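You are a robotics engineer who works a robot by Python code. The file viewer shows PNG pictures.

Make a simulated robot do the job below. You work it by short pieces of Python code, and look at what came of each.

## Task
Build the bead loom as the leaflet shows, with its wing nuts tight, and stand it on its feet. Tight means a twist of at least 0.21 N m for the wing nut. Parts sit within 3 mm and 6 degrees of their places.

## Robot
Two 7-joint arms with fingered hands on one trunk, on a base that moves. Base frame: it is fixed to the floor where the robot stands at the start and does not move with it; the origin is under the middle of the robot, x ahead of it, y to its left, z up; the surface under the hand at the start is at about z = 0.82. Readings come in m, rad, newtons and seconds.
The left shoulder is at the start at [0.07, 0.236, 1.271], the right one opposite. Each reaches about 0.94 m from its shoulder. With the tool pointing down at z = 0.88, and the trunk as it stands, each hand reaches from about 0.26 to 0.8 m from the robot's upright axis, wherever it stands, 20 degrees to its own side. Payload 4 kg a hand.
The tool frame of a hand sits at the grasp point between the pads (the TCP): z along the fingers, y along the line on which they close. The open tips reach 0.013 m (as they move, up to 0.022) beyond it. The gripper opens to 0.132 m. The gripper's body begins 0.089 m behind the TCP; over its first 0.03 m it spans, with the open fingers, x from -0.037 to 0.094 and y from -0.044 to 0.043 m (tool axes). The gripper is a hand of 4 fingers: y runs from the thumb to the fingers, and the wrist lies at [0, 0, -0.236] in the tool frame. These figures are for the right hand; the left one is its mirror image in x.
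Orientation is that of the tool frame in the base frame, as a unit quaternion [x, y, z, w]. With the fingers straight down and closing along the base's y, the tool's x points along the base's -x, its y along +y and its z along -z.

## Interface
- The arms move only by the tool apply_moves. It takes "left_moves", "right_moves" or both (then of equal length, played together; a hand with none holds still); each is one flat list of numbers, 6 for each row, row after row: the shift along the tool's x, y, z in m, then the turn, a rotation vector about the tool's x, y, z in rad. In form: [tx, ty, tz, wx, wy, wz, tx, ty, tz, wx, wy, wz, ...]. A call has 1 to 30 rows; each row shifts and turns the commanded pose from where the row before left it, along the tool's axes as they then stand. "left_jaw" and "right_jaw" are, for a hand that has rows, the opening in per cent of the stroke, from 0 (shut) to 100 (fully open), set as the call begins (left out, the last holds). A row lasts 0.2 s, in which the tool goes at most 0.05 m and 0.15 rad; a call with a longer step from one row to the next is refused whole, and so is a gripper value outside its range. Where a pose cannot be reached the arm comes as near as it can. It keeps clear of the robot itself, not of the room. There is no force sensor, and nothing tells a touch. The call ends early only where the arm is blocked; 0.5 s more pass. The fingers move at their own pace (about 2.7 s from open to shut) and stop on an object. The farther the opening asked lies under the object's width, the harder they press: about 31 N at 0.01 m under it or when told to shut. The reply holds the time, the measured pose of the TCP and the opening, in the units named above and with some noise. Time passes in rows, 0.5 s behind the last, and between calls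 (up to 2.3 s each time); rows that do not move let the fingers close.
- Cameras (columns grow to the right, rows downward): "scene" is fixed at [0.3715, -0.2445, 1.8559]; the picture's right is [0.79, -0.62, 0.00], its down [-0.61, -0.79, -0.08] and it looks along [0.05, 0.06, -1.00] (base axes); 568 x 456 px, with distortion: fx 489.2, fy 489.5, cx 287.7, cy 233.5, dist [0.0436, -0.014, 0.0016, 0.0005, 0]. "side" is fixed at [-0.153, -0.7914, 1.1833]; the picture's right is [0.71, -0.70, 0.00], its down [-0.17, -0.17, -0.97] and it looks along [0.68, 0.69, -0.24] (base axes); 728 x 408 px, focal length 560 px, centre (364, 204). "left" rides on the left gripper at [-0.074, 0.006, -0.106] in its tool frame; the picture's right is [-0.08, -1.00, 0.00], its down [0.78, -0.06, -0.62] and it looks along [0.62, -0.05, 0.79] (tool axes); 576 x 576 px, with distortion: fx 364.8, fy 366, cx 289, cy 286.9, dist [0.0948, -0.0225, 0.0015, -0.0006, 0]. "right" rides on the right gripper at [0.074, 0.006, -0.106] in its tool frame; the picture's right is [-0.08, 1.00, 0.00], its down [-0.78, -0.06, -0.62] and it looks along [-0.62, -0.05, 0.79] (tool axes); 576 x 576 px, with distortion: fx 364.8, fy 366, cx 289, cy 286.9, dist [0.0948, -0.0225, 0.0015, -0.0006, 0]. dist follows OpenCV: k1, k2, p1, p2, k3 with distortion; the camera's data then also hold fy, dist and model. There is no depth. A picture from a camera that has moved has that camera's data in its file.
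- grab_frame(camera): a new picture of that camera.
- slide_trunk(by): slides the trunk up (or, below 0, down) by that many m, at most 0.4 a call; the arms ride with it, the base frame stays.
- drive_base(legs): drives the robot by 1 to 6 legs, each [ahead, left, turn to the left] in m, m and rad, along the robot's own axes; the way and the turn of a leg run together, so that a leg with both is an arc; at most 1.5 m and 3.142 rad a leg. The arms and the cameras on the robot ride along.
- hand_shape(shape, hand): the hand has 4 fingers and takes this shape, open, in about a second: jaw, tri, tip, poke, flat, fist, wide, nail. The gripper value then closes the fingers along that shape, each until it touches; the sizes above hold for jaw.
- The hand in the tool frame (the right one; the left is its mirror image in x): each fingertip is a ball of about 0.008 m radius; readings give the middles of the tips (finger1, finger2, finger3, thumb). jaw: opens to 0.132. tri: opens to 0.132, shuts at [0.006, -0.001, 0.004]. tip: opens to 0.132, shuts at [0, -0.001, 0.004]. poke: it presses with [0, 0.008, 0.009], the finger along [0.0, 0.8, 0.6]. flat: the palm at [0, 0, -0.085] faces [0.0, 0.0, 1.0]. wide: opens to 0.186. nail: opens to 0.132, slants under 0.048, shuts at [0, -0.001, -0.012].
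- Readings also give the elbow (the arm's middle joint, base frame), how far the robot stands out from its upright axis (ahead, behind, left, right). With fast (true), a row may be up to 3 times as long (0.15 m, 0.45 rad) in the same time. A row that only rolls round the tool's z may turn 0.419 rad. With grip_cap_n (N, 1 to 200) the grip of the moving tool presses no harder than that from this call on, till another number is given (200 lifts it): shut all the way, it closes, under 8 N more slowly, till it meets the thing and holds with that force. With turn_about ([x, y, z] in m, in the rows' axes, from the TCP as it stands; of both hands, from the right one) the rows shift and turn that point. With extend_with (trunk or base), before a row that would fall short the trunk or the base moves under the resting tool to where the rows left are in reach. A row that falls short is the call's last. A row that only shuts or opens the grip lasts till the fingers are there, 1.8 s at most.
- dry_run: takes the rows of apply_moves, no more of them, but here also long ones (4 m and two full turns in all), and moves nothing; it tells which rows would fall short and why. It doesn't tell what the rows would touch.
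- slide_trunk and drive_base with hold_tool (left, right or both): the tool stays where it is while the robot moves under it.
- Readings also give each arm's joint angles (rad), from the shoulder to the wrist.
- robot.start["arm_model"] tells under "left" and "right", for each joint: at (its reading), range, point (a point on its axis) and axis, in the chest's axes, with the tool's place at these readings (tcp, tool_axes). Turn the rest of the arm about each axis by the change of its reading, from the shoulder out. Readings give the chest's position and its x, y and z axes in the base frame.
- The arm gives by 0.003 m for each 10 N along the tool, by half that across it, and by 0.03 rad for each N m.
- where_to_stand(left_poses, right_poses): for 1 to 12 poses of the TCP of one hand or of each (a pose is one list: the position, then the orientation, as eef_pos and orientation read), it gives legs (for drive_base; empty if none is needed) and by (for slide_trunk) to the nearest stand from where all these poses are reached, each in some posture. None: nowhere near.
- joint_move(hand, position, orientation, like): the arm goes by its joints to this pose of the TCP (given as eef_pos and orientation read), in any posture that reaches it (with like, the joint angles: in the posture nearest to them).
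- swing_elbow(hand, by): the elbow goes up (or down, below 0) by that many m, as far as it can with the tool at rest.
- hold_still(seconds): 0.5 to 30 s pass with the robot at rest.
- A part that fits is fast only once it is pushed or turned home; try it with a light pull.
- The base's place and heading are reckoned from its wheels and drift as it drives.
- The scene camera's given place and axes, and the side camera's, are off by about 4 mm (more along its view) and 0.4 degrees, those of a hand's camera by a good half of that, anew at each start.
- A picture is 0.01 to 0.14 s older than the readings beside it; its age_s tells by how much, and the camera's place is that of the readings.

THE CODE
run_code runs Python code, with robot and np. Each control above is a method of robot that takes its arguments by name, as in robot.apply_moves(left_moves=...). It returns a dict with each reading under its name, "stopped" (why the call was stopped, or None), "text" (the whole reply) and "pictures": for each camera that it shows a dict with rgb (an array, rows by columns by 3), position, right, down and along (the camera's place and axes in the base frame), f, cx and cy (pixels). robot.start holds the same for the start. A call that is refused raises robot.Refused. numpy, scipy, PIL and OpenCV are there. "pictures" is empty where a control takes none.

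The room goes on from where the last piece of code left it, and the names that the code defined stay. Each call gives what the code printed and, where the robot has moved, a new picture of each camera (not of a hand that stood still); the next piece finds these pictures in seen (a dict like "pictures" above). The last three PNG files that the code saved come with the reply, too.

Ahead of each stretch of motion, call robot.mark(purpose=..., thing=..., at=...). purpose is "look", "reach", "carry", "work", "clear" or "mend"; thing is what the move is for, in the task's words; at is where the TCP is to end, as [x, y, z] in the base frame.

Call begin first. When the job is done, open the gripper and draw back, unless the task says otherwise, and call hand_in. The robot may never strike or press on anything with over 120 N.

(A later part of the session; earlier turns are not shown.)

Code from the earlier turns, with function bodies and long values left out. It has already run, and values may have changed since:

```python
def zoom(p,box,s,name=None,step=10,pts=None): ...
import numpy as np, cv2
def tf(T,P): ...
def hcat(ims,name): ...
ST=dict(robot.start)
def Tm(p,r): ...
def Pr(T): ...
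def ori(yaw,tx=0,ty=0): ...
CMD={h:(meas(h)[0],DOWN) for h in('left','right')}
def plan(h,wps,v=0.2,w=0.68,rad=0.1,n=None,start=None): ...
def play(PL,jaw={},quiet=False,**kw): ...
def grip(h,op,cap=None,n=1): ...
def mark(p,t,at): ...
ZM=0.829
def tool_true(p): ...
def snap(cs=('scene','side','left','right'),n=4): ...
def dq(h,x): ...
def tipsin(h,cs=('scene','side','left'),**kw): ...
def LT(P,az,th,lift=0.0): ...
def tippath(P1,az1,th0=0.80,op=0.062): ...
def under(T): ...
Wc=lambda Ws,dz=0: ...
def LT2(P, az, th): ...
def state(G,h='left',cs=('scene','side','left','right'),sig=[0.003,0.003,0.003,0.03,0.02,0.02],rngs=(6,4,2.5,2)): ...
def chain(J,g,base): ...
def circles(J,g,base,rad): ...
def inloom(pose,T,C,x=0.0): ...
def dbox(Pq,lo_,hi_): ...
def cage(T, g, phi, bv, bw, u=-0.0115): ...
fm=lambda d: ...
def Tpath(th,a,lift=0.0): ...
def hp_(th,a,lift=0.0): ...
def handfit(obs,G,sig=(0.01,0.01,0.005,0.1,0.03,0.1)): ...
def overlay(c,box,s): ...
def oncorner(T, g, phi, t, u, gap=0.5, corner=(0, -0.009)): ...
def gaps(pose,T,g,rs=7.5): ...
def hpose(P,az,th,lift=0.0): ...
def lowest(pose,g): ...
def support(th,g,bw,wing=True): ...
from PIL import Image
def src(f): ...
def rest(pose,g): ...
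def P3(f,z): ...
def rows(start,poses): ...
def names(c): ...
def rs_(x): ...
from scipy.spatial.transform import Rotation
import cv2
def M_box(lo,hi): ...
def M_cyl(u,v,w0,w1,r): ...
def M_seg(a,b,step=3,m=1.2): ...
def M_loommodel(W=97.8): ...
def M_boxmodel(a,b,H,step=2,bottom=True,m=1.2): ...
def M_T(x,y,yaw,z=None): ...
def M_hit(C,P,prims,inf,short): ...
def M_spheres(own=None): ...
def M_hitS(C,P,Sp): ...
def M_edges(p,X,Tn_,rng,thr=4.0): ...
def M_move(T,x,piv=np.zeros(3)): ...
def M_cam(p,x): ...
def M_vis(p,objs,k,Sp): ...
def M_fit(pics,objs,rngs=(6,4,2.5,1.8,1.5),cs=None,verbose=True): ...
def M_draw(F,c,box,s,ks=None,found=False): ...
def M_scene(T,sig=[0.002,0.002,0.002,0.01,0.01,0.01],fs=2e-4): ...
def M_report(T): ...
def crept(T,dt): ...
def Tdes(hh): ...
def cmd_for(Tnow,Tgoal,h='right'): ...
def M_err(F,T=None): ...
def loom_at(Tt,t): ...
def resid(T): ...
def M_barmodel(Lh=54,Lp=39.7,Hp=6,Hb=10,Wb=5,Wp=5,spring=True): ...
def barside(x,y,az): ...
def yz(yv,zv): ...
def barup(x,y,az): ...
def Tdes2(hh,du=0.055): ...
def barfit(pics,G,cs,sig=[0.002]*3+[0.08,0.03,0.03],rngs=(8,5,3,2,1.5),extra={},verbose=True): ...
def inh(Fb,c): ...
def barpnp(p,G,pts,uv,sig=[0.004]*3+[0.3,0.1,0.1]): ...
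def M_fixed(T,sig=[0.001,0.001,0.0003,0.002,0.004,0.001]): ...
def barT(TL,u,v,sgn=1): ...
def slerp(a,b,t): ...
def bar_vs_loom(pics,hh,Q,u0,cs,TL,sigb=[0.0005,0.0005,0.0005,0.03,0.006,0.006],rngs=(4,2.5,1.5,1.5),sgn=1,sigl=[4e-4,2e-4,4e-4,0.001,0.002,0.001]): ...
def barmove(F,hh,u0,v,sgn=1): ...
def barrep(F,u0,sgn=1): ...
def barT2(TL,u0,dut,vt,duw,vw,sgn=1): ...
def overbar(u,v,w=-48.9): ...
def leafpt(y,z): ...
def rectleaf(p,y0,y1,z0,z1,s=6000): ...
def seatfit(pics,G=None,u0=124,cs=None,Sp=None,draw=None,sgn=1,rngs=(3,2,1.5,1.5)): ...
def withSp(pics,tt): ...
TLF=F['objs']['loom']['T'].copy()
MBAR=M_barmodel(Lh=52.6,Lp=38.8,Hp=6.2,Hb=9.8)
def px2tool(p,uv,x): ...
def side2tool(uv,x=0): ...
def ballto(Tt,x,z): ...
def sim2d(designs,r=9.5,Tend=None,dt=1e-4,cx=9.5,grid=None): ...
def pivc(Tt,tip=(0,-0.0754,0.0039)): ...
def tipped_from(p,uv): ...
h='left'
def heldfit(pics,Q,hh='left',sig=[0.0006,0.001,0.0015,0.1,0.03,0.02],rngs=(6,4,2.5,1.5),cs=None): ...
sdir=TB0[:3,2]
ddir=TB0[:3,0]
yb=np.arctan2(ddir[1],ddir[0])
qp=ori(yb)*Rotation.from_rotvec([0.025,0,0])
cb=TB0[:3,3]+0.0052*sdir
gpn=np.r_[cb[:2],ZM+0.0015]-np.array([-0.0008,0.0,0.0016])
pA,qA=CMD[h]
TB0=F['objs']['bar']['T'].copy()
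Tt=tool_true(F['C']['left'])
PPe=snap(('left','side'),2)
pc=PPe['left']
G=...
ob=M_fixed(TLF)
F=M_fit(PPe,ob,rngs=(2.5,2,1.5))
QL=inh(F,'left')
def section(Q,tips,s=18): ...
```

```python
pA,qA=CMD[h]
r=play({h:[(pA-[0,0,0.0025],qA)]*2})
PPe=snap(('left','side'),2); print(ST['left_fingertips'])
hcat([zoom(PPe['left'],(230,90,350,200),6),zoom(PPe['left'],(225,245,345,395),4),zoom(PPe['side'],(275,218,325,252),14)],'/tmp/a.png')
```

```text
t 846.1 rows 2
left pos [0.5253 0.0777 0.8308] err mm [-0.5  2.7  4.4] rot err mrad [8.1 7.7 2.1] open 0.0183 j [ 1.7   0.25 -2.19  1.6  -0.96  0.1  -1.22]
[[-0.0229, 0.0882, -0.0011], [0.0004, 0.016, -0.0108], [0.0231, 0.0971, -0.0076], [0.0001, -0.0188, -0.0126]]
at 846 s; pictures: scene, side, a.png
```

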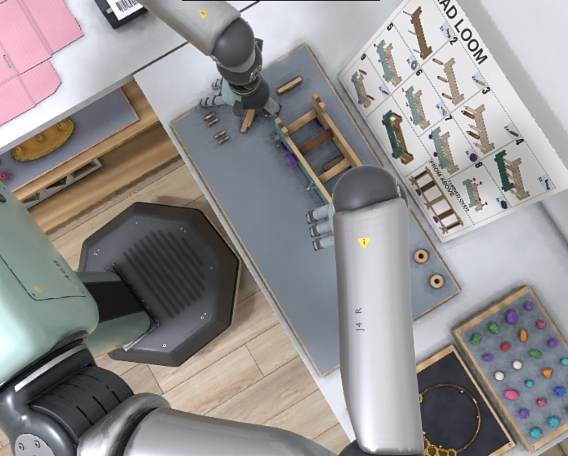

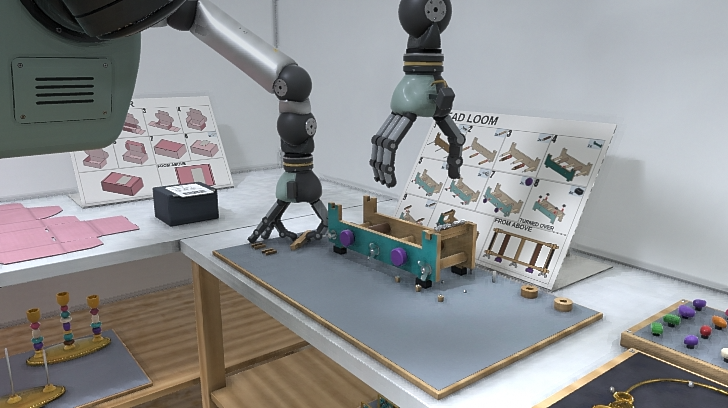

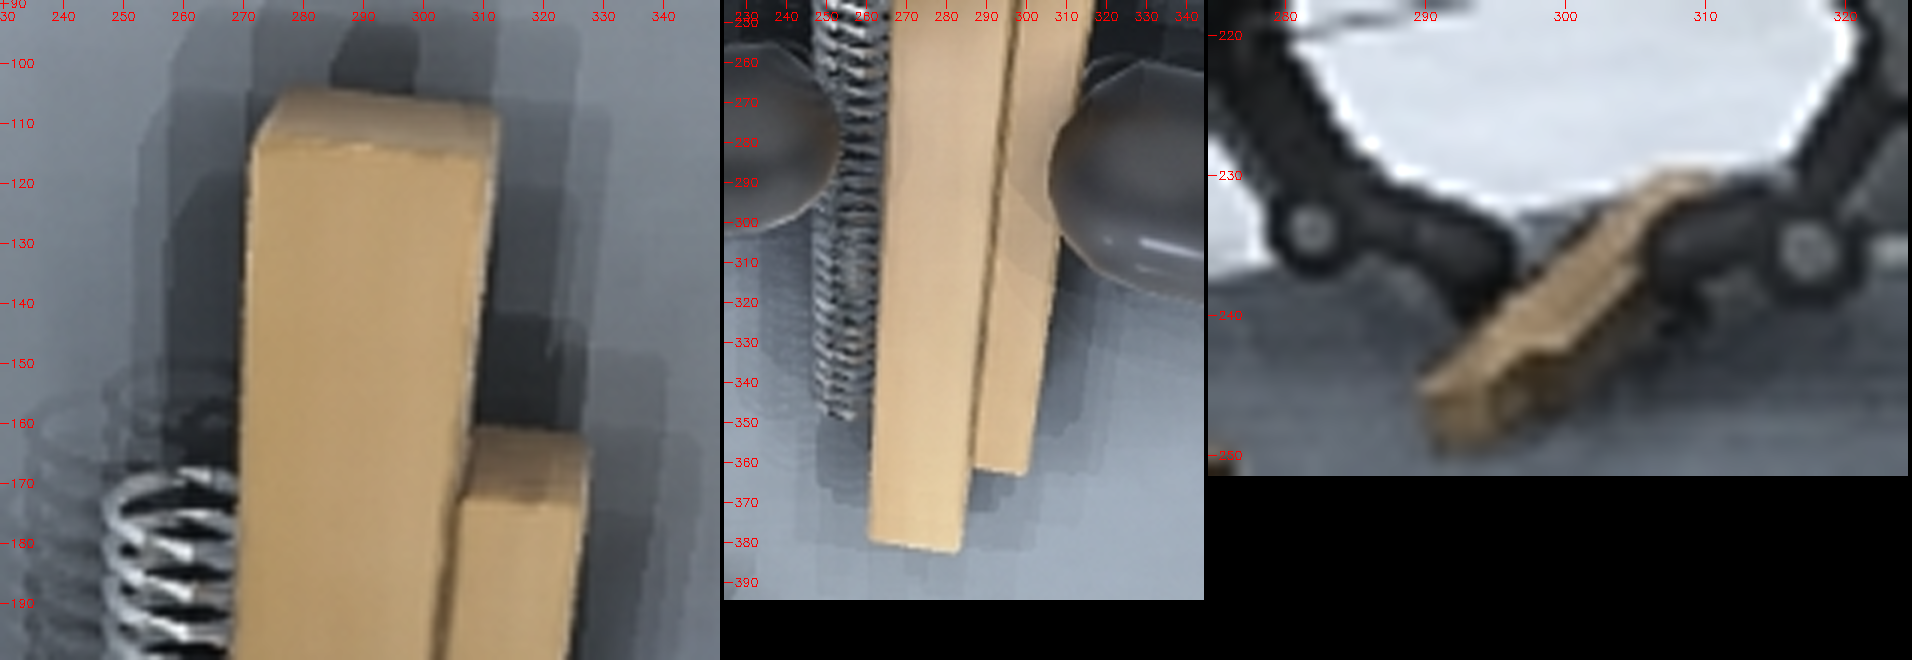

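```python
pA,qA=CMD[h]
mark('carry','spring bar',pA+[0,0,0.013])
r=play({h:[(pA+[0,0,dz],qA) for dz in (0.003,0.006,0.009,0.013)]})
PPe=snap(('left','side'),2); print(ST['left_fingertips'])
hcat([zoom(PPe['left'],(230,80,350,200),6),zoom(PPe['left'],(225,245,345,395),4),zoom(PPe['side'],(275,215,325,252),14)],'/tmp/a.png')
```

```text
t 847.3 rows 4
left pos [0.5252 0.0773 0.8396] err mm [-0.6  2.3  0.2] rot err mrad [3.5 2.2 4.1] open 0.0178 j [ 1.72  0.26 -2.2   1.62 -0.96  0.11 -1.21]
[[-0.0224, 0.0868, -0.0001], [0.0004, 0.016, -0.0108], [0.0232, 0.0912, -0.0042], [0.0007, -0.0179, -0.0131]]
at 847 s; pictures: scene, left, side, a.png
```

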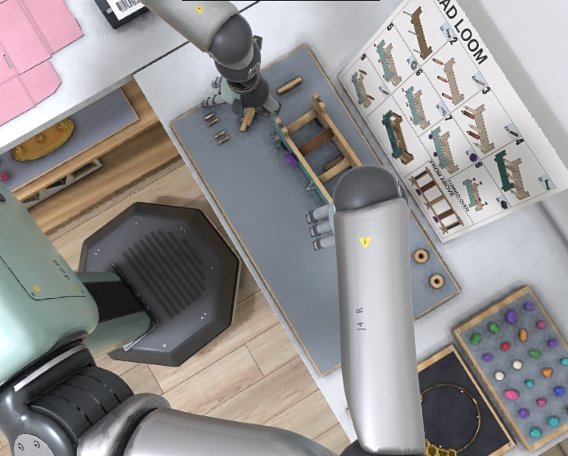

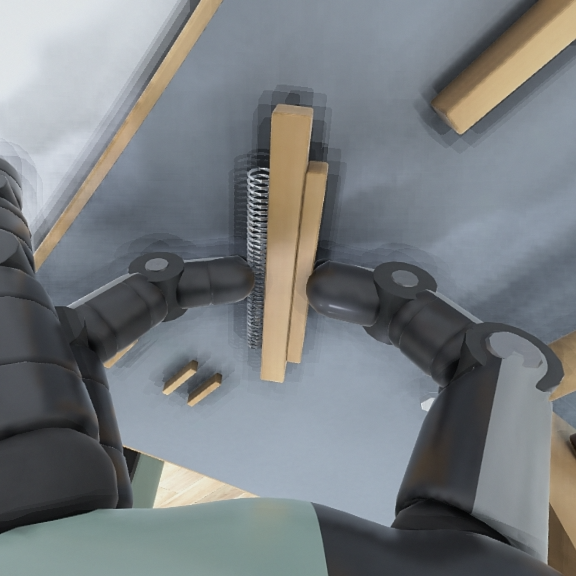

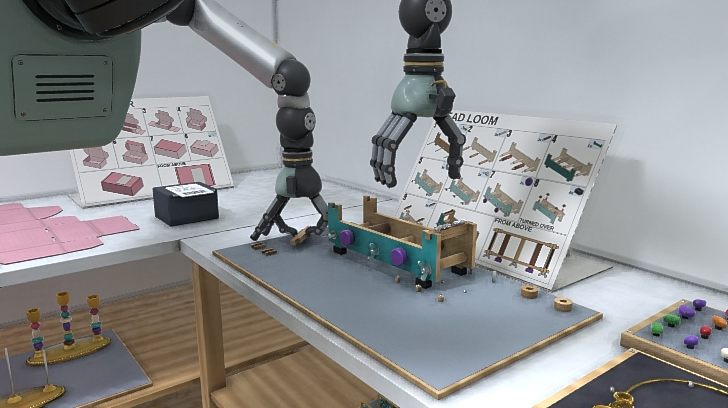

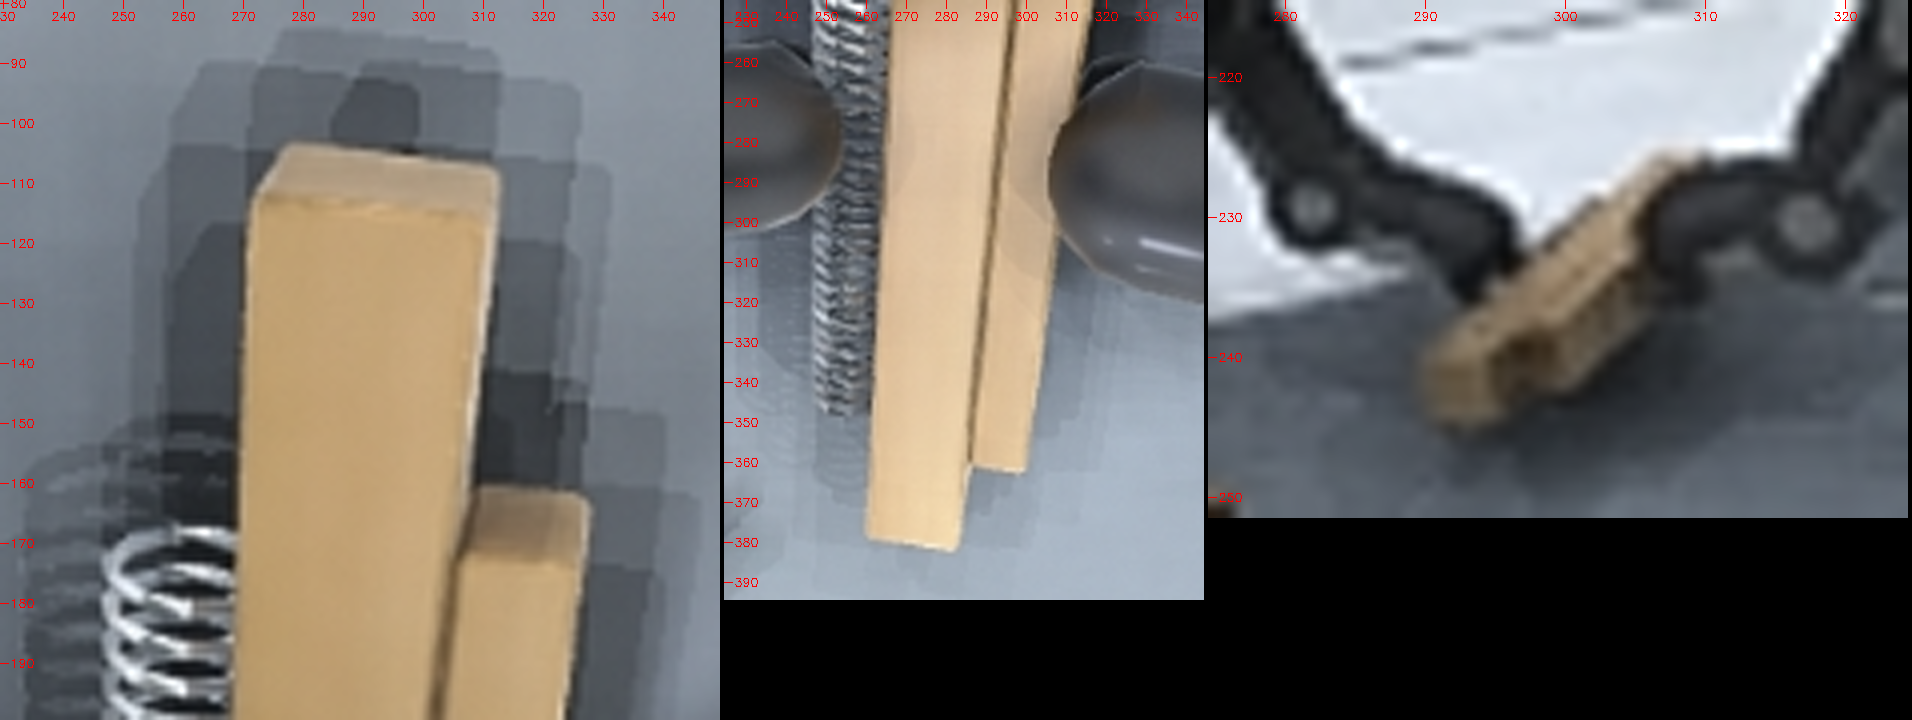

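```python
G=M_move(np.eye(4),np.zeros(6))
Q0=M_move(QL,np.array([0,0,0,-0.04,0,0]),np.array([0,0,0.0]))
for Qg in (M_move(QL,np.array([0,0,0,0.04,0,0])),M_move(QL,np.array([0,0,0,-0.04,0,0]))):
    F=heldfit(PPe,Qg,sig=[0.0006,0.001,0.001,0.06,0.02,0.02],rngs=(3,2,1.5,1.5)); Q1=inh(F,'left')
PPf=snap(('left','side'),2)
F2=heldfit(PPf,Q1,sig=[0.0006,0.001,0.001,0.06,0.02,0.02],rngs=(3,2,1.5,1.5)); Q2=inh(F2,'left')
hcat([M_draw(F,'left',(230,80,350,200),6),M_draw(F2,'left',(230,80,350,200),6),zoom(PPf['left'],(225,245,345,395),4)],'/tmp/a.png')
```

```text
left shift [-0.1 -0.2 -0.9 -0.3  0.8  1.5] {'loom': (5, 0.18), 'railL': (20, 0.37), 'mat': (8, 0.56), 'bar': (166, 0.26)}
side shift [ 0.  -0.  -0.1 -0.2  0.3 -0.2] {'loom': (678, 0.19), 'mat': (39, 0.31), 'bar': (105, 0.28)}
[[-1.     0.009  0.004  0.9  ]
 [ 0.002 -0.138  0.99  -4.953]
 [ 0.009  0.99   0.138 -3.822]]
left shift [-0.1 -0.2 -0.9 -0.4  0.7  1.4] {'loom': (5, 0.16), 'railL': (20, 0.36), 'mat': (8, 0.53), 'bar': (166, 0.26)}
side shift [ 0.  -0.  -0.1 -0.2  0.3 -0.2] {'loom': (678, 0.19), 'mat': (39, 0.33), 'bar': (105, 0.29)}
[[-1.     0.009  0.004  0.912]
 [ 0.002 -0.141  0.99  -4.957]
 [ 0.01   0.99   0.141 -3.789]]
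left shift [-0.1 -0.2 -0.9 -0.4  0.8  1.4] {'loom': (5, 0.16), 'railL': (20, 0.34), 'mat': (8, 0.57), 'bar': (166, 0.25)}
side shift [ 0.  -0.  -0.1 -0.2  0.3 -0.2] {'loom': (674, 0.19), 'mat': (40, 0.32), 'bar': (106, 0.27)}
[[-1.     0.009  0.004  0.9  ]
 [ 0.002 -0.14   0.99  -4.954]
 [ 0.009  0.99   0.14  -3.825]]
at 847 s; pictures: a.png
```

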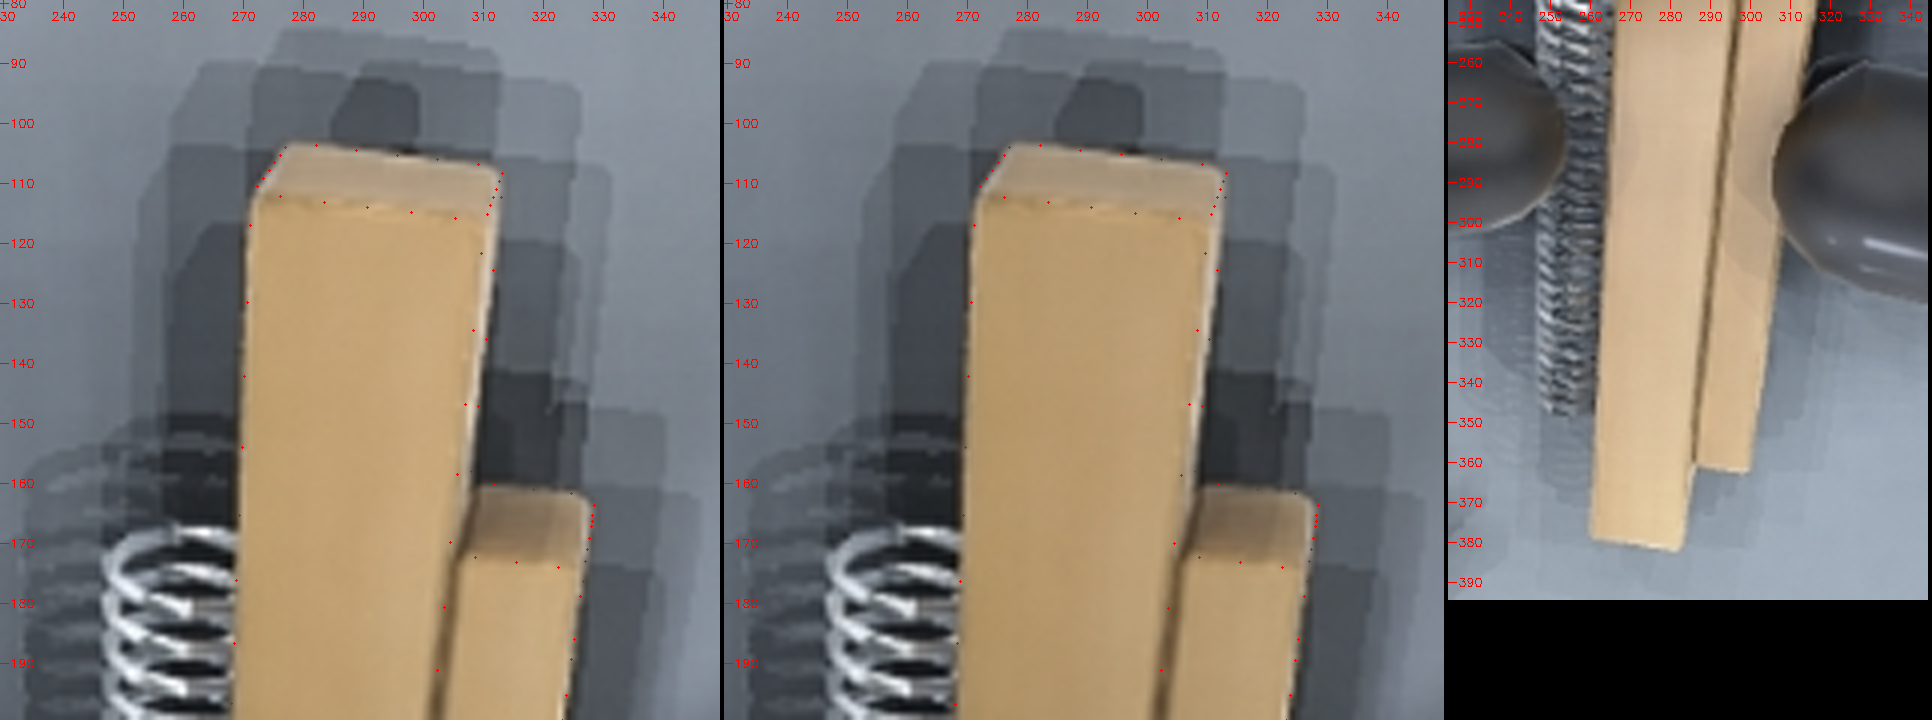

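```python
import inspect
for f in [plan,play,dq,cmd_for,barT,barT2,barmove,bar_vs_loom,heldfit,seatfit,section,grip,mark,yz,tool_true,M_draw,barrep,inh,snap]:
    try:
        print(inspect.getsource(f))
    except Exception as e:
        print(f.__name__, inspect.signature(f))
print(CMD['left']); print(Q2)
```

```text
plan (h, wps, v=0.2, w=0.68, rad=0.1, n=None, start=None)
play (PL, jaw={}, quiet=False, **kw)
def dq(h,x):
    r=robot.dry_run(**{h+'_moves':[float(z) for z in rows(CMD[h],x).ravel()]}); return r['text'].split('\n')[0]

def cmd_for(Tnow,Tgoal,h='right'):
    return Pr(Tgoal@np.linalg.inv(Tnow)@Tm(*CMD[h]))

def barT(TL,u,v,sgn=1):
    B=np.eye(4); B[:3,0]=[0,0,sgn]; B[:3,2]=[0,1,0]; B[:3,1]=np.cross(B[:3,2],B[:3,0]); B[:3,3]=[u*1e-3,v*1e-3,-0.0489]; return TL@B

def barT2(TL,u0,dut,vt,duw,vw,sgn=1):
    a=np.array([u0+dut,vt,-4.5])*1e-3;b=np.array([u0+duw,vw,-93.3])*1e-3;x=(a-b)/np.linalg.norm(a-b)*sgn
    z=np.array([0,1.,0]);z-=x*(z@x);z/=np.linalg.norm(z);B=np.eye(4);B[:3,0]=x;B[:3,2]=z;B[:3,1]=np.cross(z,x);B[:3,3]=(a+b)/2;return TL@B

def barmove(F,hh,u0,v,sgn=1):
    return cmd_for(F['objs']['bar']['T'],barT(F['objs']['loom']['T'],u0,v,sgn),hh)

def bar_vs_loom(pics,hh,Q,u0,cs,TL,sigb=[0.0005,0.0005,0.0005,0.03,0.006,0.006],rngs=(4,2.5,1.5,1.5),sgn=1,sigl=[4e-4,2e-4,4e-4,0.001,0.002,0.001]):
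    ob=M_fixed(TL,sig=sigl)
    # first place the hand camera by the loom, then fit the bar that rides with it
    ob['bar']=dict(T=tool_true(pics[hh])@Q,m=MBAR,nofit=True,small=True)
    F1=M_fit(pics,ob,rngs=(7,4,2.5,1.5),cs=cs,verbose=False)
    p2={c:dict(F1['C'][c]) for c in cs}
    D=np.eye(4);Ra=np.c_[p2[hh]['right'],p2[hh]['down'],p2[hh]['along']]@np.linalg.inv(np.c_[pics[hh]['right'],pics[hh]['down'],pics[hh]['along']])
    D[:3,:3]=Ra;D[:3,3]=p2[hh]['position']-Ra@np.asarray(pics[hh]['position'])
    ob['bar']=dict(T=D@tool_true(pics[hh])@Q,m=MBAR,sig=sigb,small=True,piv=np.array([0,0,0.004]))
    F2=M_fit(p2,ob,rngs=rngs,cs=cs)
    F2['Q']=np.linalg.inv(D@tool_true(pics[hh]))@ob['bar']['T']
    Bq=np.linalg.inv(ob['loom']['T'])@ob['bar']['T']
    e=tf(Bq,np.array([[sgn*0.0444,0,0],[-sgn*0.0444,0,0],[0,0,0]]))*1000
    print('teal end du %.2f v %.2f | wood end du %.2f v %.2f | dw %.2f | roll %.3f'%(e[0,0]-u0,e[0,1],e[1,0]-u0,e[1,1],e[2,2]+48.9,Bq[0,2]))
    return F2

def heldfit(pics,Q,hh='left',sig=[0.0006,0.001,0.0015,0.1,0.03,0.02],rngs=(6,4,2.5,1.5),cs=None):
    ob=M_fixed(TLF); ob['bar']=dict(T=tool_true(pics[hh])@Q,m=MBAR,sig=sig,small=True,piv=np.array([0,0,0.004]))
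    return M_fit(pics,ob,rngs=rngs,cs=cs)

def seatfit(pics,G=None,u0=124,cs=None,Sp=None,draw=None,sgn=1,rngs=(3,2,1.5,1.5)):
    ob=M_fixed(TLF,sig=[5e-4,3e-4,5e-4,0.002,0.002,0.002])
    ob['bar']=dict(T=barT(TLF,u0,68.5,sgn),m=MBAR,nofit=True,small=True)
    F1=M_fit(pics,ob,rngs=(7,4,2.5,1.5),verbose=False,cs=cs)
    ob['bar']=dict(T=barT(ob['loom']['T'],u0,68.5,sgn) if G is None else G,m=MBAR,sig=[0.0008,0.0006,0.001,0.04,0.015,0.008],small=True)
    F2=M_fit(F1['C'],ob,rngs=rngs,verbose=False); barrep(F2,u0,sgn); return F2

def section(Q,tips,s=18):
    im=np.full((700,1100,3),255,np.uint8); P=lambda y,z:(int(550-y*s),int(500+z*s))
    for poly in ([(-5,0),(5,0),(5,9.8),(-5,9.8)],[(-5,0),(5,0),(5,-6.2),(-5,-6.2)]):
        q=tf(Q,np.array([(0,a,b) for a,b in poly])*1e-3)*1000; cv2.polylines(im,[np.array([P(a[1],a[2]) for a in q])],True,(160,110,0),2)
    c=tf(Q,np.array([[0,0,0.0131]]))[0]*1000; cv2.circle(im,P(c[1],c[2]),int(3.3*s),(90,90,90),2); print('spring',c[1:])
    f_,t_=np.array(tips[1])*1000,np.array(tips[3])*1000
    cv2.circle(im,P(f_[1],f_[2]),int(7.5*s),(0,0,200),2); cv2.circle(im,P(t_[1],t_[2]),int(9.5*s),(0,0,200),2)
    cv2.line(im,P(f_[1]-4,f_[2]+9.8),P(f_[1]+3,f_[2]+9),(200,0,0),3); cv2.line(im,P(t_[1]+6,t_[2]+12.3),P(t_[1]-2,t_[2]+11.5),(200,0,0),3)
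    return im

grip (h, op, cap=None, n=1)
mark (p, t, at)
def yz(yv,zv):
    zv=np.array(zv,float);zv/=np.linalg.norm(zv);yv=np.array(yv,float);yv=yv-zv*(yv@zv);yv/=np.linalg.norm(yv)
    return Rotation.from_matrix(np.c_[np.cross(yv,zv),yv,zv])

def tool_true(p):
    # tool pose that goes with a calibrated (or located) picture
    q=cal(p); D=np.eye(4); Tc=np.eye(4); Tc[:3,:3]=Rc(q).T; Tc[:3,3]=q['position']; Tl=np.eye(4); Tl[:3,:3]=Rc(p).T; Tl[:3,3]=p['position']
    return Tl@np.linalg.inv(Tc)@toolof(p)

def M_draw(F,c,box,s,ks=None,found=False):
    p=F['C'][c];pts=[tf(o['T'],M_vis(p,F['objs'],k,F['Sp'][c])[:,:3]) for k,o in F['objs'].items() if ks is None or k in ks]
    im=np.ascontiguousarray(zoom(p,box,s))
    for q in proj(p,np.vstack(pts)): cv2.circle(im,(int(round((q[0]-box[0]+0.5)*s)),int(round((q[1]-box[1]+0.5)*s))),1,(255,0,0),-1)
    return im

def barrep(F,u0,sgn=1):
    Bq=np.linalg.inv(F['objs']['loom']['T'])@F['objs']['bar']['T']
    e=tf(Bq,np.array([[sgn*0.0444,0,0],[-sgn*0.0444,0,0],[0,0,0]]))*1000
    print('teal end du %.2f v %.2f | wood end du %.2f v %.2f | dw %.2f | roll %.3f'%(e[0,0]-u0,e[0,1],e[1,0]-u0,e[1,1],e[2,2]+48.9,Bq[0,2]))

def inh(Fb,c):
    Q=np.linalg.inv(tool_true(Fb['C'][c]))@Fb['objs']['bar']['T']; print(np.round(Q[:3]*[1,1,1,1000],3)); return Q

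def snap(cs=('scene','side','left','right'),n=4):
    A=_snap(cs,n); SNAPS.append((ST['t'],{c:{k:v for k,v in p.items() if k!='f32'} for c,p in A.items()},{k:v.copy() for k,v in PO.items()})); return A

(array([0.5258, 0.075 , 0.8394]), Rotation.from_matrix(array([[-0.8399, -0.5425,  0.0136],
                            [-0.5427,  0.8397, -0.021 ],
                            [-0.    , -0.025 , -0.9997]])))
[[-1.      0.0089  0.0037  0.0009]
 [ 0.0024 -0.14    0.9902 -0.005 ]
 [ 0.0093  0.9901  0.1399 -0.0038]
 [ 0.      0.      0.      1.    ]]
at 847 s; pictures: none, as the robot has not moved
```

```python
PP=snap()
print(PP.keys())
Image.fromarray(PP['left']['rgb']).save('/tmp/a.png') if 'Image' in globals() else None
hcat([PP['scene']['rgb'],PP['side']['rgb']],'b') 
print(TLF)
print(ST)
```

```text
dict_keys(['scene', 'side', 'left', 'right'])
Traceback (most recent call last):
  File "code492", line 4, in <module>
    hcat([PP['scene']['rgb'],PP['side']['rgb']],'b')
    ~~~~^^^^^^^^^^^^^^^^^^^^^^^^^^^^^^^^^^^^^^^^^^^^
ValueError: unknown file extension:
at 847 s; pictures: a.png
```

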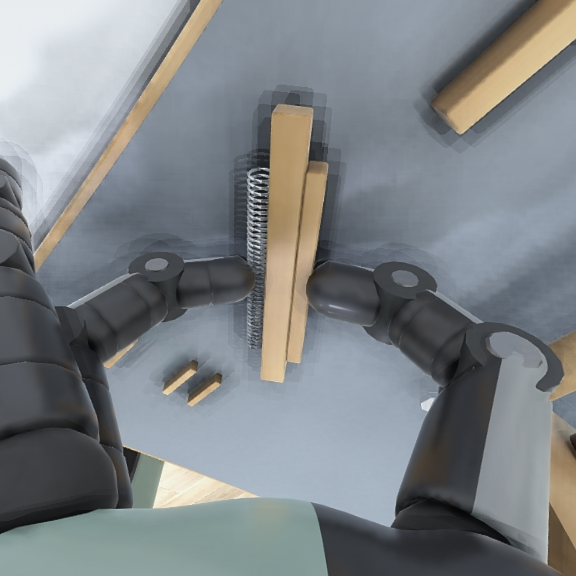

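```python
Image.fromarray(zoom(PP['scene'],(150,30,568,400),2.5)).save('/tmp/a.png')
Image.fromarray(zoom(PP['side'],(150,60,600,400),2.5)).save('/tmp/b.png')
Image.fromarray(PP['right']['rgb']).save('/tmp/c.png')
print(TLF)
print({k:v for k,v in ST.items()})
```

```text
, -0.0131]], 'left_joint angles': [1.723, 0.257, -2.196, 1.623, -0.956, 0.106, -1.206], 'left_elbow': [0.4135, 0.2959, 1.309], 'right_eef_pos': [0.5077, -0.2464, 1.0191], 'right_orientation': [-0.544, 0.839, 0.002, -0.001], 'right_opening': 0.0978, 'right_shape': 'jaw', 'right_fingertips': [[0.0234, 0.0573, 0.0045], [0.0005, 0.0582, 0.0048], [-0.0231, 0.058, 0.0052], [0.0007, -0.0595, 0.0042]], 'right_joint angles': [2.115, 0.737, -2.135, 1.913, -1.267, 0.312, -0.04], 'right_elbow': [0.3149, -0.4471, 1.3987], 'trunk travel left (down, up)': [-0.751, 0.189], 'robot x, y, heading': [0.0007, 0.0003, 0.002], 'stands out': [0.61, 0.288, 0.375, 0.531], 'chest position': [0.0054, -0.001, 1.2731], 'chest axes': [[1.0, 0.0, -0.0038], [0.0, 1.0, 0.0008], [0.0038, -0.0008, 1.0]], 'pictures': {'scene': {'position': array([ 0.3715, -0.2445,  1.8559]), 'right': array([ 0.7876, -0.6162,  0.    ]), 'down': array([-0.6144, -0.7853, -0.0756]), 'along': array([ 0.0466,  0.0595, -0.9971]), 'f': 489.2, 'cx': 287.7, 'cy': 233.5, 'fy': 489.5, 'dist': array([ 0.0436, -0.014 ,  0.0016,  0.0005,  0.    ]), 'model': 'radial', 'age_s': 0.038, 'rgb': array([[[246, 186, 211],
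        [248, 191, 213],
        [248, 194, 215],
        ...,
        [231, 233, 240],
        [230, 233, 240],
        [230, 233, 240]],

       [[249, 194, 215],
        [240, 187, 207],
        [210, 160, 179],
        ...,
        [231, 233, 240],
        [229, 232, 239],
        [231, 233, 240]],

       [[221, 171, 190],
        [155, 106, 125],
        [163, 114, 133],
        ...,
        [230, 232, 239],
        [231, 232, 240],
        [231, 232, 240]],

       ...,

       [[201, 181, 161],
        [202, 181, 162],
        [201, 179, 160],
        ...,
        [109, 101,  91],
        [121, 113, 103],
        [129, 122, 111]],

       [[203, 181, 161],
        [199, 176, 157],
        [197, 174, 154],
        ...,
        [ 87,  79,  68],
        [109, 101,  90],
        [123, 116, 104]],

       [[200, 177, 157],
        [196, 173, 153],
        [194, 171, 151],
        ...,
        [ 76,  67,  56],
        [ 95,  87,  76],
        [115, 107,  95]]], shape=(456, 568, 3), dtype=uint8)}, 'right': {'position': array([ 0.3066, -0.4377,  1.2622]), 'right': array([0.0783, 0.9969, 0.0008]), 'down': array([ 0.7851, -0.0621,  0.6163]), 'along': array([ 0.6145, -0.0475, -0.7875]), 'f': 364.8, 'cx': 289.0, 'cy': 286.9, 'fy': 366.0, 'dist': array([ 0.0948, -0.0225,  0.0015, -0.0006,  0.    ]), 'model': 'radial', 'age_s': 0.017, 'rgb': array([[[ 55,  56,  61],
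        [ 54,  55,  60],
        [ 52,  54,  59],
        ...,
        [113, 119, 128],
        [112, 118, 127],
        [115, 120, 128]],

       [[ 54,  55,  60],
        [ 54,  55,  60],
        [ 52,  53,  59],
        ...,
        [112, 118, 127],
        [113, 119, 127],
        [113, 119, 127]],

       [[ 55,  56,  61],
        [ 53,  54,  60],
        [ 51,  53,  59],
        ...,
        [112, 119, 127],
        [114, 120, 129],
        [113, 120, 129]],

       ...,

       [[240, 243, 247],
        [240, 243, 247],
        [241, 245, 250],
        ...,
        [121, 139, 133],
        [123, 141, 135],
        [121, 139, 133]],

       [[240, 243, 247],
        [240, 243, 247],
        [241, 245, 249],
        ...,
        [122, 140, 134],
        [122, 141, 134],
        [122, 140, 133]],

       [[241, 243, 246],
        [242, 244, 248],
        [241, 244, 248],
        ...,
        [122, 141, 134],
        [122, 142, 134],
        [121, 141, 132]]], shape=(576, 576, 3), dtype=uint8)}, 'left': {'position': array([ 0.6332, -0.009 ,  1.2013]), 'right': array([ 0.0779, -0.997 , -0.0005]), 'down': array([-0.7844, -0.0616,  0.6172]), 'along': array([-0.6153, -0.0477, -0.7868]), 'f': 364.8, 'cx': 289.0, 'cy': 286.9, 'fy': 366.0, 'dist': array([ 0.0948, -0.0225,  0.0015, -0.0006,  0.    ]), 'model': 'radial', 'age_s': 0.029, 'rgb': array([[[222, 227, 233],
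        [221, 227, 232],
        [222, 228, 232],
        ...,
        [155, 142, 126],
        [158, 146, 130],
        [159, 147, 131]],

       [[222, 228, 233],
        [222, 227, 232],
        [222, 227, 232],
        ...,
        [148, 134, 114],
        [150, 136, 116],
        [151, 137, 117]],

       [[224, 229, 234],
        [222, 228, 232],
        [222, 228, 233],
        ...,
        [141, 125, 102],
        [142, 126, 103],
        [144, 127, 104]],

       ...,

       [[127, 147, 145],
        [127, 146, 144],
        [126, 145, 143],
        ...,
        [218, 220, 228],
        [217, 221, 227],
        [218, 222, 228]],

       [[127, 146, 144],
        [126, 146, 143],
        [126, 145, 142],
        ...,
        [218, 221, 228],
        [217, 221, 227],
        [216, 222, 227]],

       [[126, 146, 144],
        [126, 145, 143],
        [127, 146, 144],
        ...,
        [218, 222, 228],
        [218, 223, 229],
        [217, 222, 228]]], shape=(576, 576, 3), dtype=uint8)}, 'side': {'position': array([-0.153 , -0.7914,  1.1833]), 'right': array([ 0.71  , -0.7042,  0.    ]), 'down': array([-0.1691, -0.1705, -0.9708]), 'along': array([ 0.6836,  0.6892, -0.2401]), 'f': 560.5, 'cx': 364.0, 'cy': 204.0, 'age_s': 0.047, 'rgb': array([[[ 63,  77,  72],
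        [ 64,  77,  72],
        [ 66,  77,  74],
        ...,
        [183, 189, 195],
        [182, 187, 194],
        [182, 186, 194]],

       [[ 65,  78,  73],
        [ 65,  77,  72],
        [ 65,  77,  73],
        ...,
        [181, 188, 195],
        [182, 188, 195],
        [183, 188, 196]],

       [[ 65,  77,  72],
        [ 66,  78,  73],
        [ 65,  76,  73],
        ...,
        [181, 188, 194],
        [181, 187, 194],
        [180, 186, 194]],

       ...,

       [[127, 101,  57],
        [126, 101,  56],
        [127, 102,  56],
        ...,
        [ 59,  60,  68],
        [ 59,  60,  68],
        [ 58,  59,  67]],

       [[128, 101,  55],
        [124,  99,  52],
        [126, 101,  54],
        ...,
        [ 60,  62,  70],
        [ 59,  60,  68],
        [ 59,  59,  68]],

       [[129, 102,  54],
        [126, 100,  53],
        [125, 100,  52],
        ...,
        [ 59,  60,  68],
        [ 58,  58,  65],
        [ 59,  58,  67]]], shape=(408, 728, 3), dtype=uint8)}}, 'arm_model': {'left': {'at': [2.01952, 0.05219, -1.83486, 1.31266, -1.46032, 0.49114, -1.91358], 'range': [[-1.15192, 2.96706], [-0.40143, 2.56563], [-2.56563, 2.56563], [0.03491, 2.51327], [-1.46608, 1.46608], [-2.00713, 2.00713], [-3.00197, 3.00197]], 'point': [[0.0661, 0.1644, 0.0002], [0.0661, 0.2377, 0.0001], [0.1597, 0.2432, 0.0455], [0.3831, 0.2258, 0.1448], [0.5165, -0.0223, 0.1337], [0.5518, -0.0101, 0.0647], [0.5521, -0.0102, 0.0097]], 'axis': [[0.0, -1.0, 0.0017], [-0.4365, 0.0015, 0.8997], [-0.8985, -0.0529, -0.4358], [0.4092, 0.2591, -0.8749], [-0.828, -0.2974, -0.4753], [-0.3359, 0.9419, -0.0041], [-0.0054, 0.0024, 1.0]], 'slides': [False, False, False, False, False, False, False], 'tcp': [0.5531, -0.0106, -0.1717], 'tool_axes': [[-1.0, 0.0002, -0.0054], [0.0002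, 1.0, -0.0024], [0.0054, -0.0024, -1.0]]}, 'right': {'at': [0.03578, 2.1855, 0.16825, 2.07729, -1.409, 0.62622, 0.60179], 'range': [[-1.15192, 2.96706], [-0.40143, 2.56563], [-2.56563, 2.56563], [0.03491, 2.51327], [-1.46608, 1.46608], [-2.00713, 2.00713], [-3.00197, 3.00197]], 'point': [[0.0661, -0.1601, 0.0008], [0.0661, -0.2333, 0.0009], [0.0637, -0.3184, 0.0611], [0.089, -0.5137, 0.207], [0.3464, -0.4, 0.1899], [0.3728, -0.4381, 0.1265], [0.373, -0.4382, 0.0715]], 'axis': [[0.0, -1.0, 0.0017], [-0.9992, -0.0001, -0.0389], [-0.0225, -0.8159, 0.5777], [-0.1986, 0.57, 0.7973], [0.4558, -0.6665, 0.59], [0.8243, 0.5661, 0.0028], [0.005, -0.0024, -1.0]], 'slides': [False, False, False, False, False, False, False], 'tcp': [0.3739, -0.4386, -0.1098], 'tool_axes': [[-1.0, 0.0, -0.005], [0.0, 1.0, -0.0024], [0.005, -0.0024, -1.0]]}}, "left joints allow a turn about the tool's z of": [1.92, -4.363], "right joints allow a turn about the tool's z of": [2.967, -2.967]}
at 847 s; pictures: a.png, b.png, c.png
```

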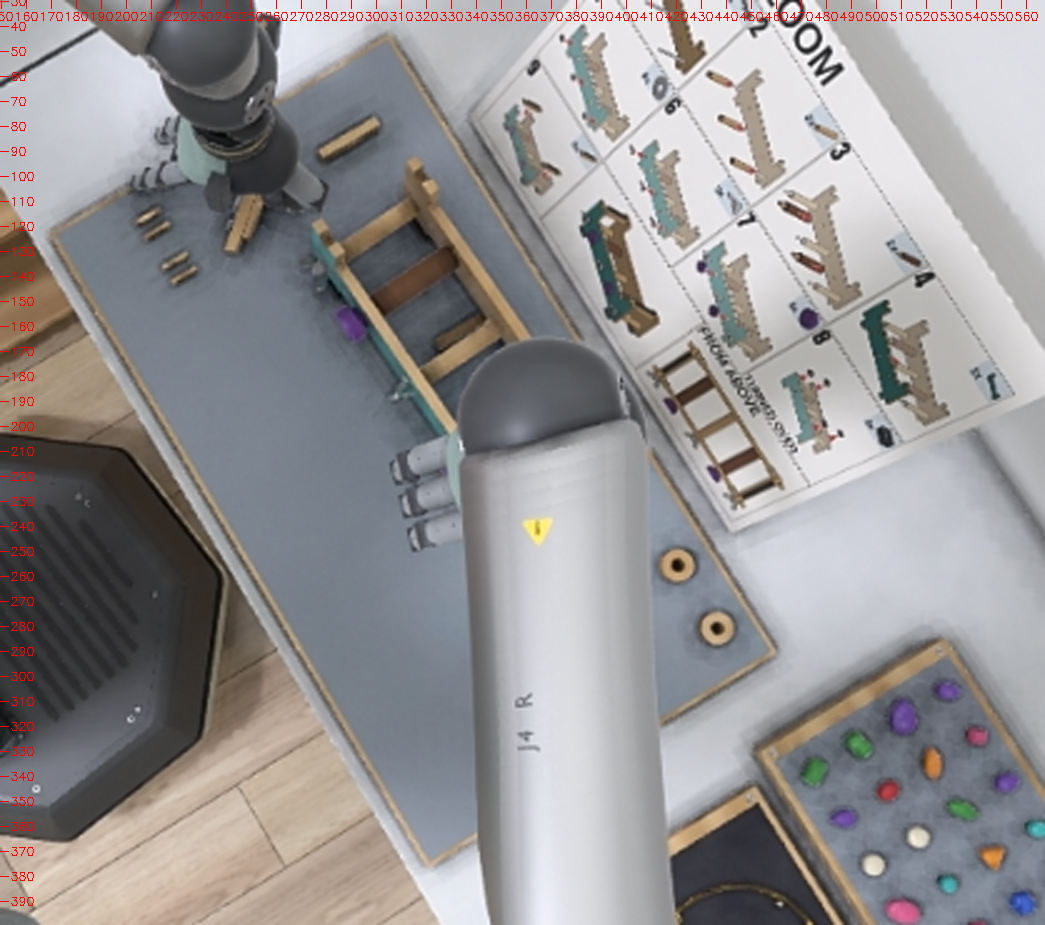

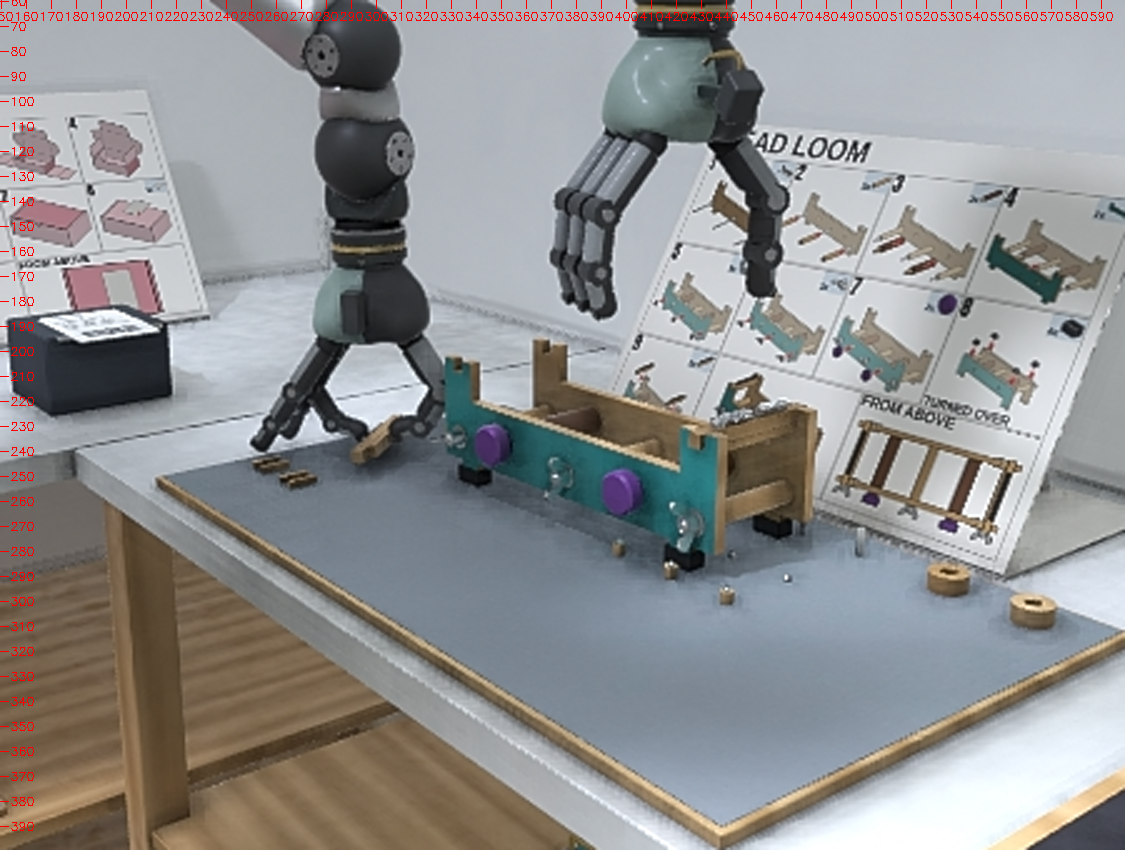

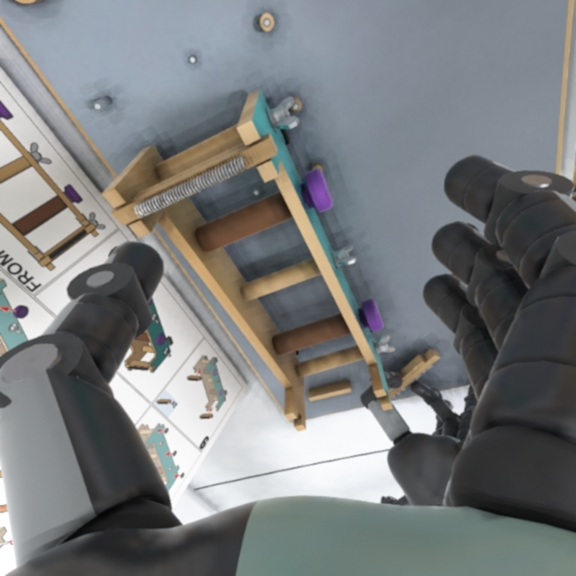

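```python
h='left'
uL=TLF[:3,0]; print('uL',uL, 'v',TLF[:3,1],'w',TLF[:3,2])
Ttool=tool_true(PP['left']); Bnow=Ttool@Q2
print('tool true',Ttool[:3,3],'cmd',CMD[h][0])
def barTr(TL,u,v,roll,sgn=1,dw=0):
    B=barT(np.eye(4),u,v,sgn); R=np.eye(4); R[:3,:3]=Rotation.from_rotvec([0,0,-roll]).as_matrix()
    B2=B.copy(); B2[:3,:3]=R[:3,:3]@B[:3,:3]; B2[2,3]+=dw*1e-3
    return TL@B2
G=barTr(TLF,-124,93,0.09)
Th=G@np.linalg.inv(Q2)
print(np.round(Th,4)); print('wrist',tf(Th,np.array([[0,0,-0.236]])))
ph,qh=Pr(Th)
p0,q0=CMD[h]
print('angle',(qh*q0.inv()).magnitude(),(qh*q0.inv()).as_rotvec())
wps=[(p0+[0,0,0.05],q0),(np.array([0.55,0.07,0.975]),slerp(q0,qh,0.35)),(np.array([0.582,0.05,0.985]),slerp(q0,qh,0.9)),(ph+[0,0.012,0.02],qh),(ph,qh)]
X=plan(h,wps,v=0.12,w=0.55,rad=0.04)
print(len(X))
for p,q in X:
    T=Tm(p,q); pts=tf(T,np.array([[0,0,-0.236],[0,-0.075,-0.05],[0,0.1,0],[-0.094,0,-0.1]]))
    be=tf(T@Q2,np.array([[0.0525,0,0],[-0.0525,0,0]]))
    print(np.round(p,3),'wr',np.round(pts[0],3),'th',np.round(pts[1],3),'sp',np.round(pts[2],3),'cam',np.round(pts[3],3),'b',np.round(be.ravel(),3))
```

```text
uL [-0.0687 -0.9976  0.001 ] v [0.0006 0.001  1.    ] w [-0.9976  0.0687  0.0006]
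tool true [0.5252 0.0755 0.8407] cmd [0.5258 0.075  0.8394]
[[ 0.997   0.0017 -0.0779  0.581 ]
 [-0.0779  0.0514 -0.9956 -0.0203]
 [ 0.0023  0.9987  0.0514  0.9436]
 [ 0.      0.      0.      1.    ]]
wrist [[0.5994 0.2147 0.9315]]
angle 2.7014184379915007 [-0.5003  1.9682  1.7815]
29
[0.526 0.075 0.857] wr [0.523 0.08  1.093] th [0.566 0.013 0.909] sp [0.472 0.159 0.855] cam [0.603 0.128 0.957] b [0.572 0.099 0.861 0.484 0.042 0.862]
[0.526 0.075 0.881] wr [0.523 0.08  1.117] th [0.566 0.013 0.933] sp [0.472 0.159 0.879] cam [0.603 0.128 0.981] b [0.572 0.099 0.885 0.484 0.042 0.886]
[0.528 0.075 0.896] wr [0.536 0.083 1.131] th [0.573 0.015 0.946] sp [0.47  0.156 0.895] cam [0.608 0.133 0.991] b [0.572 0.101 0.896 0.487 0.04  0.902]
[0.53  0.074 0.906] wr [0.557 0.088 1.14 ] th [0.584 0.019 0.953] sp [0.467 0.151 0.908] cam [0.613 0.14  0.993] b [0.573 0.103 0.902 0.493 0.037 0.916]
[0.533 0.074 0.915] wr [0.576 0.094 1.146] th [0.594 0.024 0.959] sp [0.465 0.146 0.921] cam [0.617 0.147 0.995] b [0.573 0.106 0.908 0.5   0.034 0.929]
[0.536 0.073 0.924] wr [0.594 0.102 1.151] th [0.603 0.028 0.965] sp [0.463 0.141 0.935] cam [0.621 0.153 0.996] b [0.573 0.107 0.914 0.506 0.031 0.942]
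[0.539 0.072 0.934] wr [0.613 0.111 1.155] th [0.612 0.033 0.97 ] sp [0.462 0.135 0.949] cam [0.623 0.16  0.998] b [0.572 0.109 0.92  0.514 0.029 0.955]
[0.541 0.072 0.944] wr [0.629 0.12  1.158] th [0.619 0.039 0.974] sp [0.462 0.129 0.963] cam [0.624 0.167 0.999] b [0.571 0.111 0.927 0.521 0.028 0.967]
[0.544 0.071 0.954] wr [0.644 0.13  1.159] th [0.626 0.045 0.979] sp [0.462 0.123 0.979] cam [0.623 0.173 1.001] b [0.57  0.112 0.933 0.529 0.026 0.979]
[0.547 0.071 0.963] wr [0.658 0.141 1.159] th [0.632 0.05  0.982] sp [0.464 0.118 0.993] cam [0.622 0.179 1.002] b [0.568 0.112 0.94  0.537 0.025 0.99 ]
[0.549 0.07  0.973] wr [0.671 0.153 1.158] th [0.638 0.056 0.985] sp [0.466 0.112 1.009] cam [0.62  0.184 1.004] b [0.566 0.113 0.948 0.545 0.025 1.002]
[0.552 0.069 0.976] wr [0.68  0.164 1.149] th [0.641 0.061 0.981] sp [0.469 0.106 1.017] cam [0.616 0.188 0.999] b [0.563 0.112 0.948 0.553 0.024 1.005]
[0.554 0.067 0.976] wr [0.688 0.174 1.138] th [0.644 0.066 0.975] sp [0.472 0.099 1.023] cam [0.611 0.191 0.993] b [0.56  0.11  0.948 0.56  0.023 1.006]
[0.556 0.066 0.977] wr [0.695 0.186 1.126] th [0.646 0.071 0.969] sp [0.476 0.093 1.03 ] cam [0.606 0.194 0.987] b [0.557 0.109 0.947 0.568 0.023 1.007]
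[0.559 0.065 0.978] wr [0.699 0.197 1.113] th [0.647 0.076 0.962] sp [0.481 0.087 1.036] cam [0.6   0.196 0.981] b [0.554 0.106 0.947 0.576 0.023 1.008]
[0.561 0.063 0.978] wr [0.702 0.208 1.1  ] th [0.647 0.08  0.956] sp [0.487 0.081 1.043] cam [0.592 0.197 0.977] b [0.551 0.104 0.948 0.584 0.024 1.008]
[0.563 0.062 0.979] wr [0.703 0.219 1.087] th [0.646 0.084 0.95 ] sp [0.493 0.076 1.049] cam [0.585 0.197 0.973] b [0.548 0.101 0.949 0.591 0.025 1.007]
[0.566 0.06  0.98 ] wr [0.701 0.229 1.074] th [0.644 0.087 0.944] sp [0.5   0.072 1.054] cam [0.577 0.197 0.969] b [0.546 0.098 0.95  0.597 0.026 1.006]
[0.568 0.059 0.981] wr [0.698 0.239 1.06 ] th [0.641 0.091 0.938] sp [0.508 0.067 1.06 ] cam [0.569 0.195 0.967] b [0.543 0.094 0.952 0.604 0.027 1.005]
[0.57  0.057 0.981] wr [0.693 0.248 1.048] th [0.637 0.093 0.933] sp [0.516 0.063 1.065] cam [0.561 0.193 0.965] b [0.541 0.09  0.954 0.61  0.029 1.003]
[0.573 0.056 0.982] wr [0.686 0.256 1.035] th [0.633 0.095 0.928] sp [0.524 0.06  1.07 ] cam [0.552 0.19  0.964] b [0.539 0.086 0.957 0.616 0.031 1.001]
[0.575 0.054 0.983] wr [0.678 0.263 1.024] th [0.628 0.097 0.923] sp [0.533 0.057 1.074] cam [0.543 0.187 0.965] b [0.537 0.081 0.959 0.621 0.033 0.999]
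[0.577 0.053 0.983] wr [0.667 0.269 1.012] th [0.622 0.097 0.919] sp [0.543 0.055 1.077] cam [0.535 0.182 0.966] b [0.536 0.077 0.963 0.626 0.035 0.996]
[0.579 0.052 0.984] wr [0.656 0.274 1.002] th [0.616 0.098 0.916] sp [0.552 0.053 1.08 ] cam [0.527 0.177 0.967] b [0.535 0.072 0.966 0.631 0.038 0.994]
[0.582 0.05  0.985] wr [0.644 0.277 0.993] th [0.61  0.096 0.913] sp [0.562 0.051 1.083] cam [0.519 0.171 0.97 ] b [0.535 0.066 0.97  0.634 0.039 0.99 ]
[0.582 0.031 0.978] wr [0.629 0.262 0.978] th [0.601 0.078 0.903] sp [0.569 0.033 1.077] cam [0.51  0.147 0.966] b [0.533 0.044 0.967 0.635 0.024 0.98 ]
[0.581 0.009 0.97 ] wr [0.613 0.243 0.963] th [0.592 0.056 0.894] sp [0.576 0.013 1.07 ] cam [0.502 0.121 0.961] b [0.531 0.019 0.962 0.635 0.006 0.968]
[ 0.581 -0.011  0.959] wr [0.6   0.224 0.947] th [0.585 0.035 0.881] sp [ 0.581 -0.006  1.059] cam [0.495 0.096 0.953] b [ 0.53  -0.004  0.954  0.635 -0.011  0.954]
[ 0.581 -0.02   0.944] wr [0.599 0.215 0.931] th [0.585 0.026 0.866] sp [ 0.581 -0.015  1.043] cam [0.495 0.087 0.938] b [ 0.53  -0.013  0.938  0.635 -0.02   0.938]
at 847 s; pictures: none, as the robot has not moved
```

```python
ph,qh=cmd_for(Bnow,G,h)
wps=[(p0+[0,0,0.05],q0),(np.array([0.55,0.07,0.965]),slerp(q0,qh,0.3)),(np.array([0.582,0.05,0.985]),slerp(q0,qh,0.88)),(ph+[0,0.012,0.02],qh),(ph,qh)]
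X=plan(h,wps,v=0.12,w=0.55,rad=0.04); print(len(X))
r=robot.dry_run(left_moves=[float(z) for z in rows(CMD[h],X[:30]).ravel()]); print(r['text'][:900])
```

```text
28
every row is in reach
left fingertips at the last pose, as now bent (base frame): [[0.557, -0.013, 1.031], [0.581, -0.007, 0.959], [0.603, -0.012, 1.036], [0.582, -0.007, 0.925]]
at 847 s; pictures: scene, side
```

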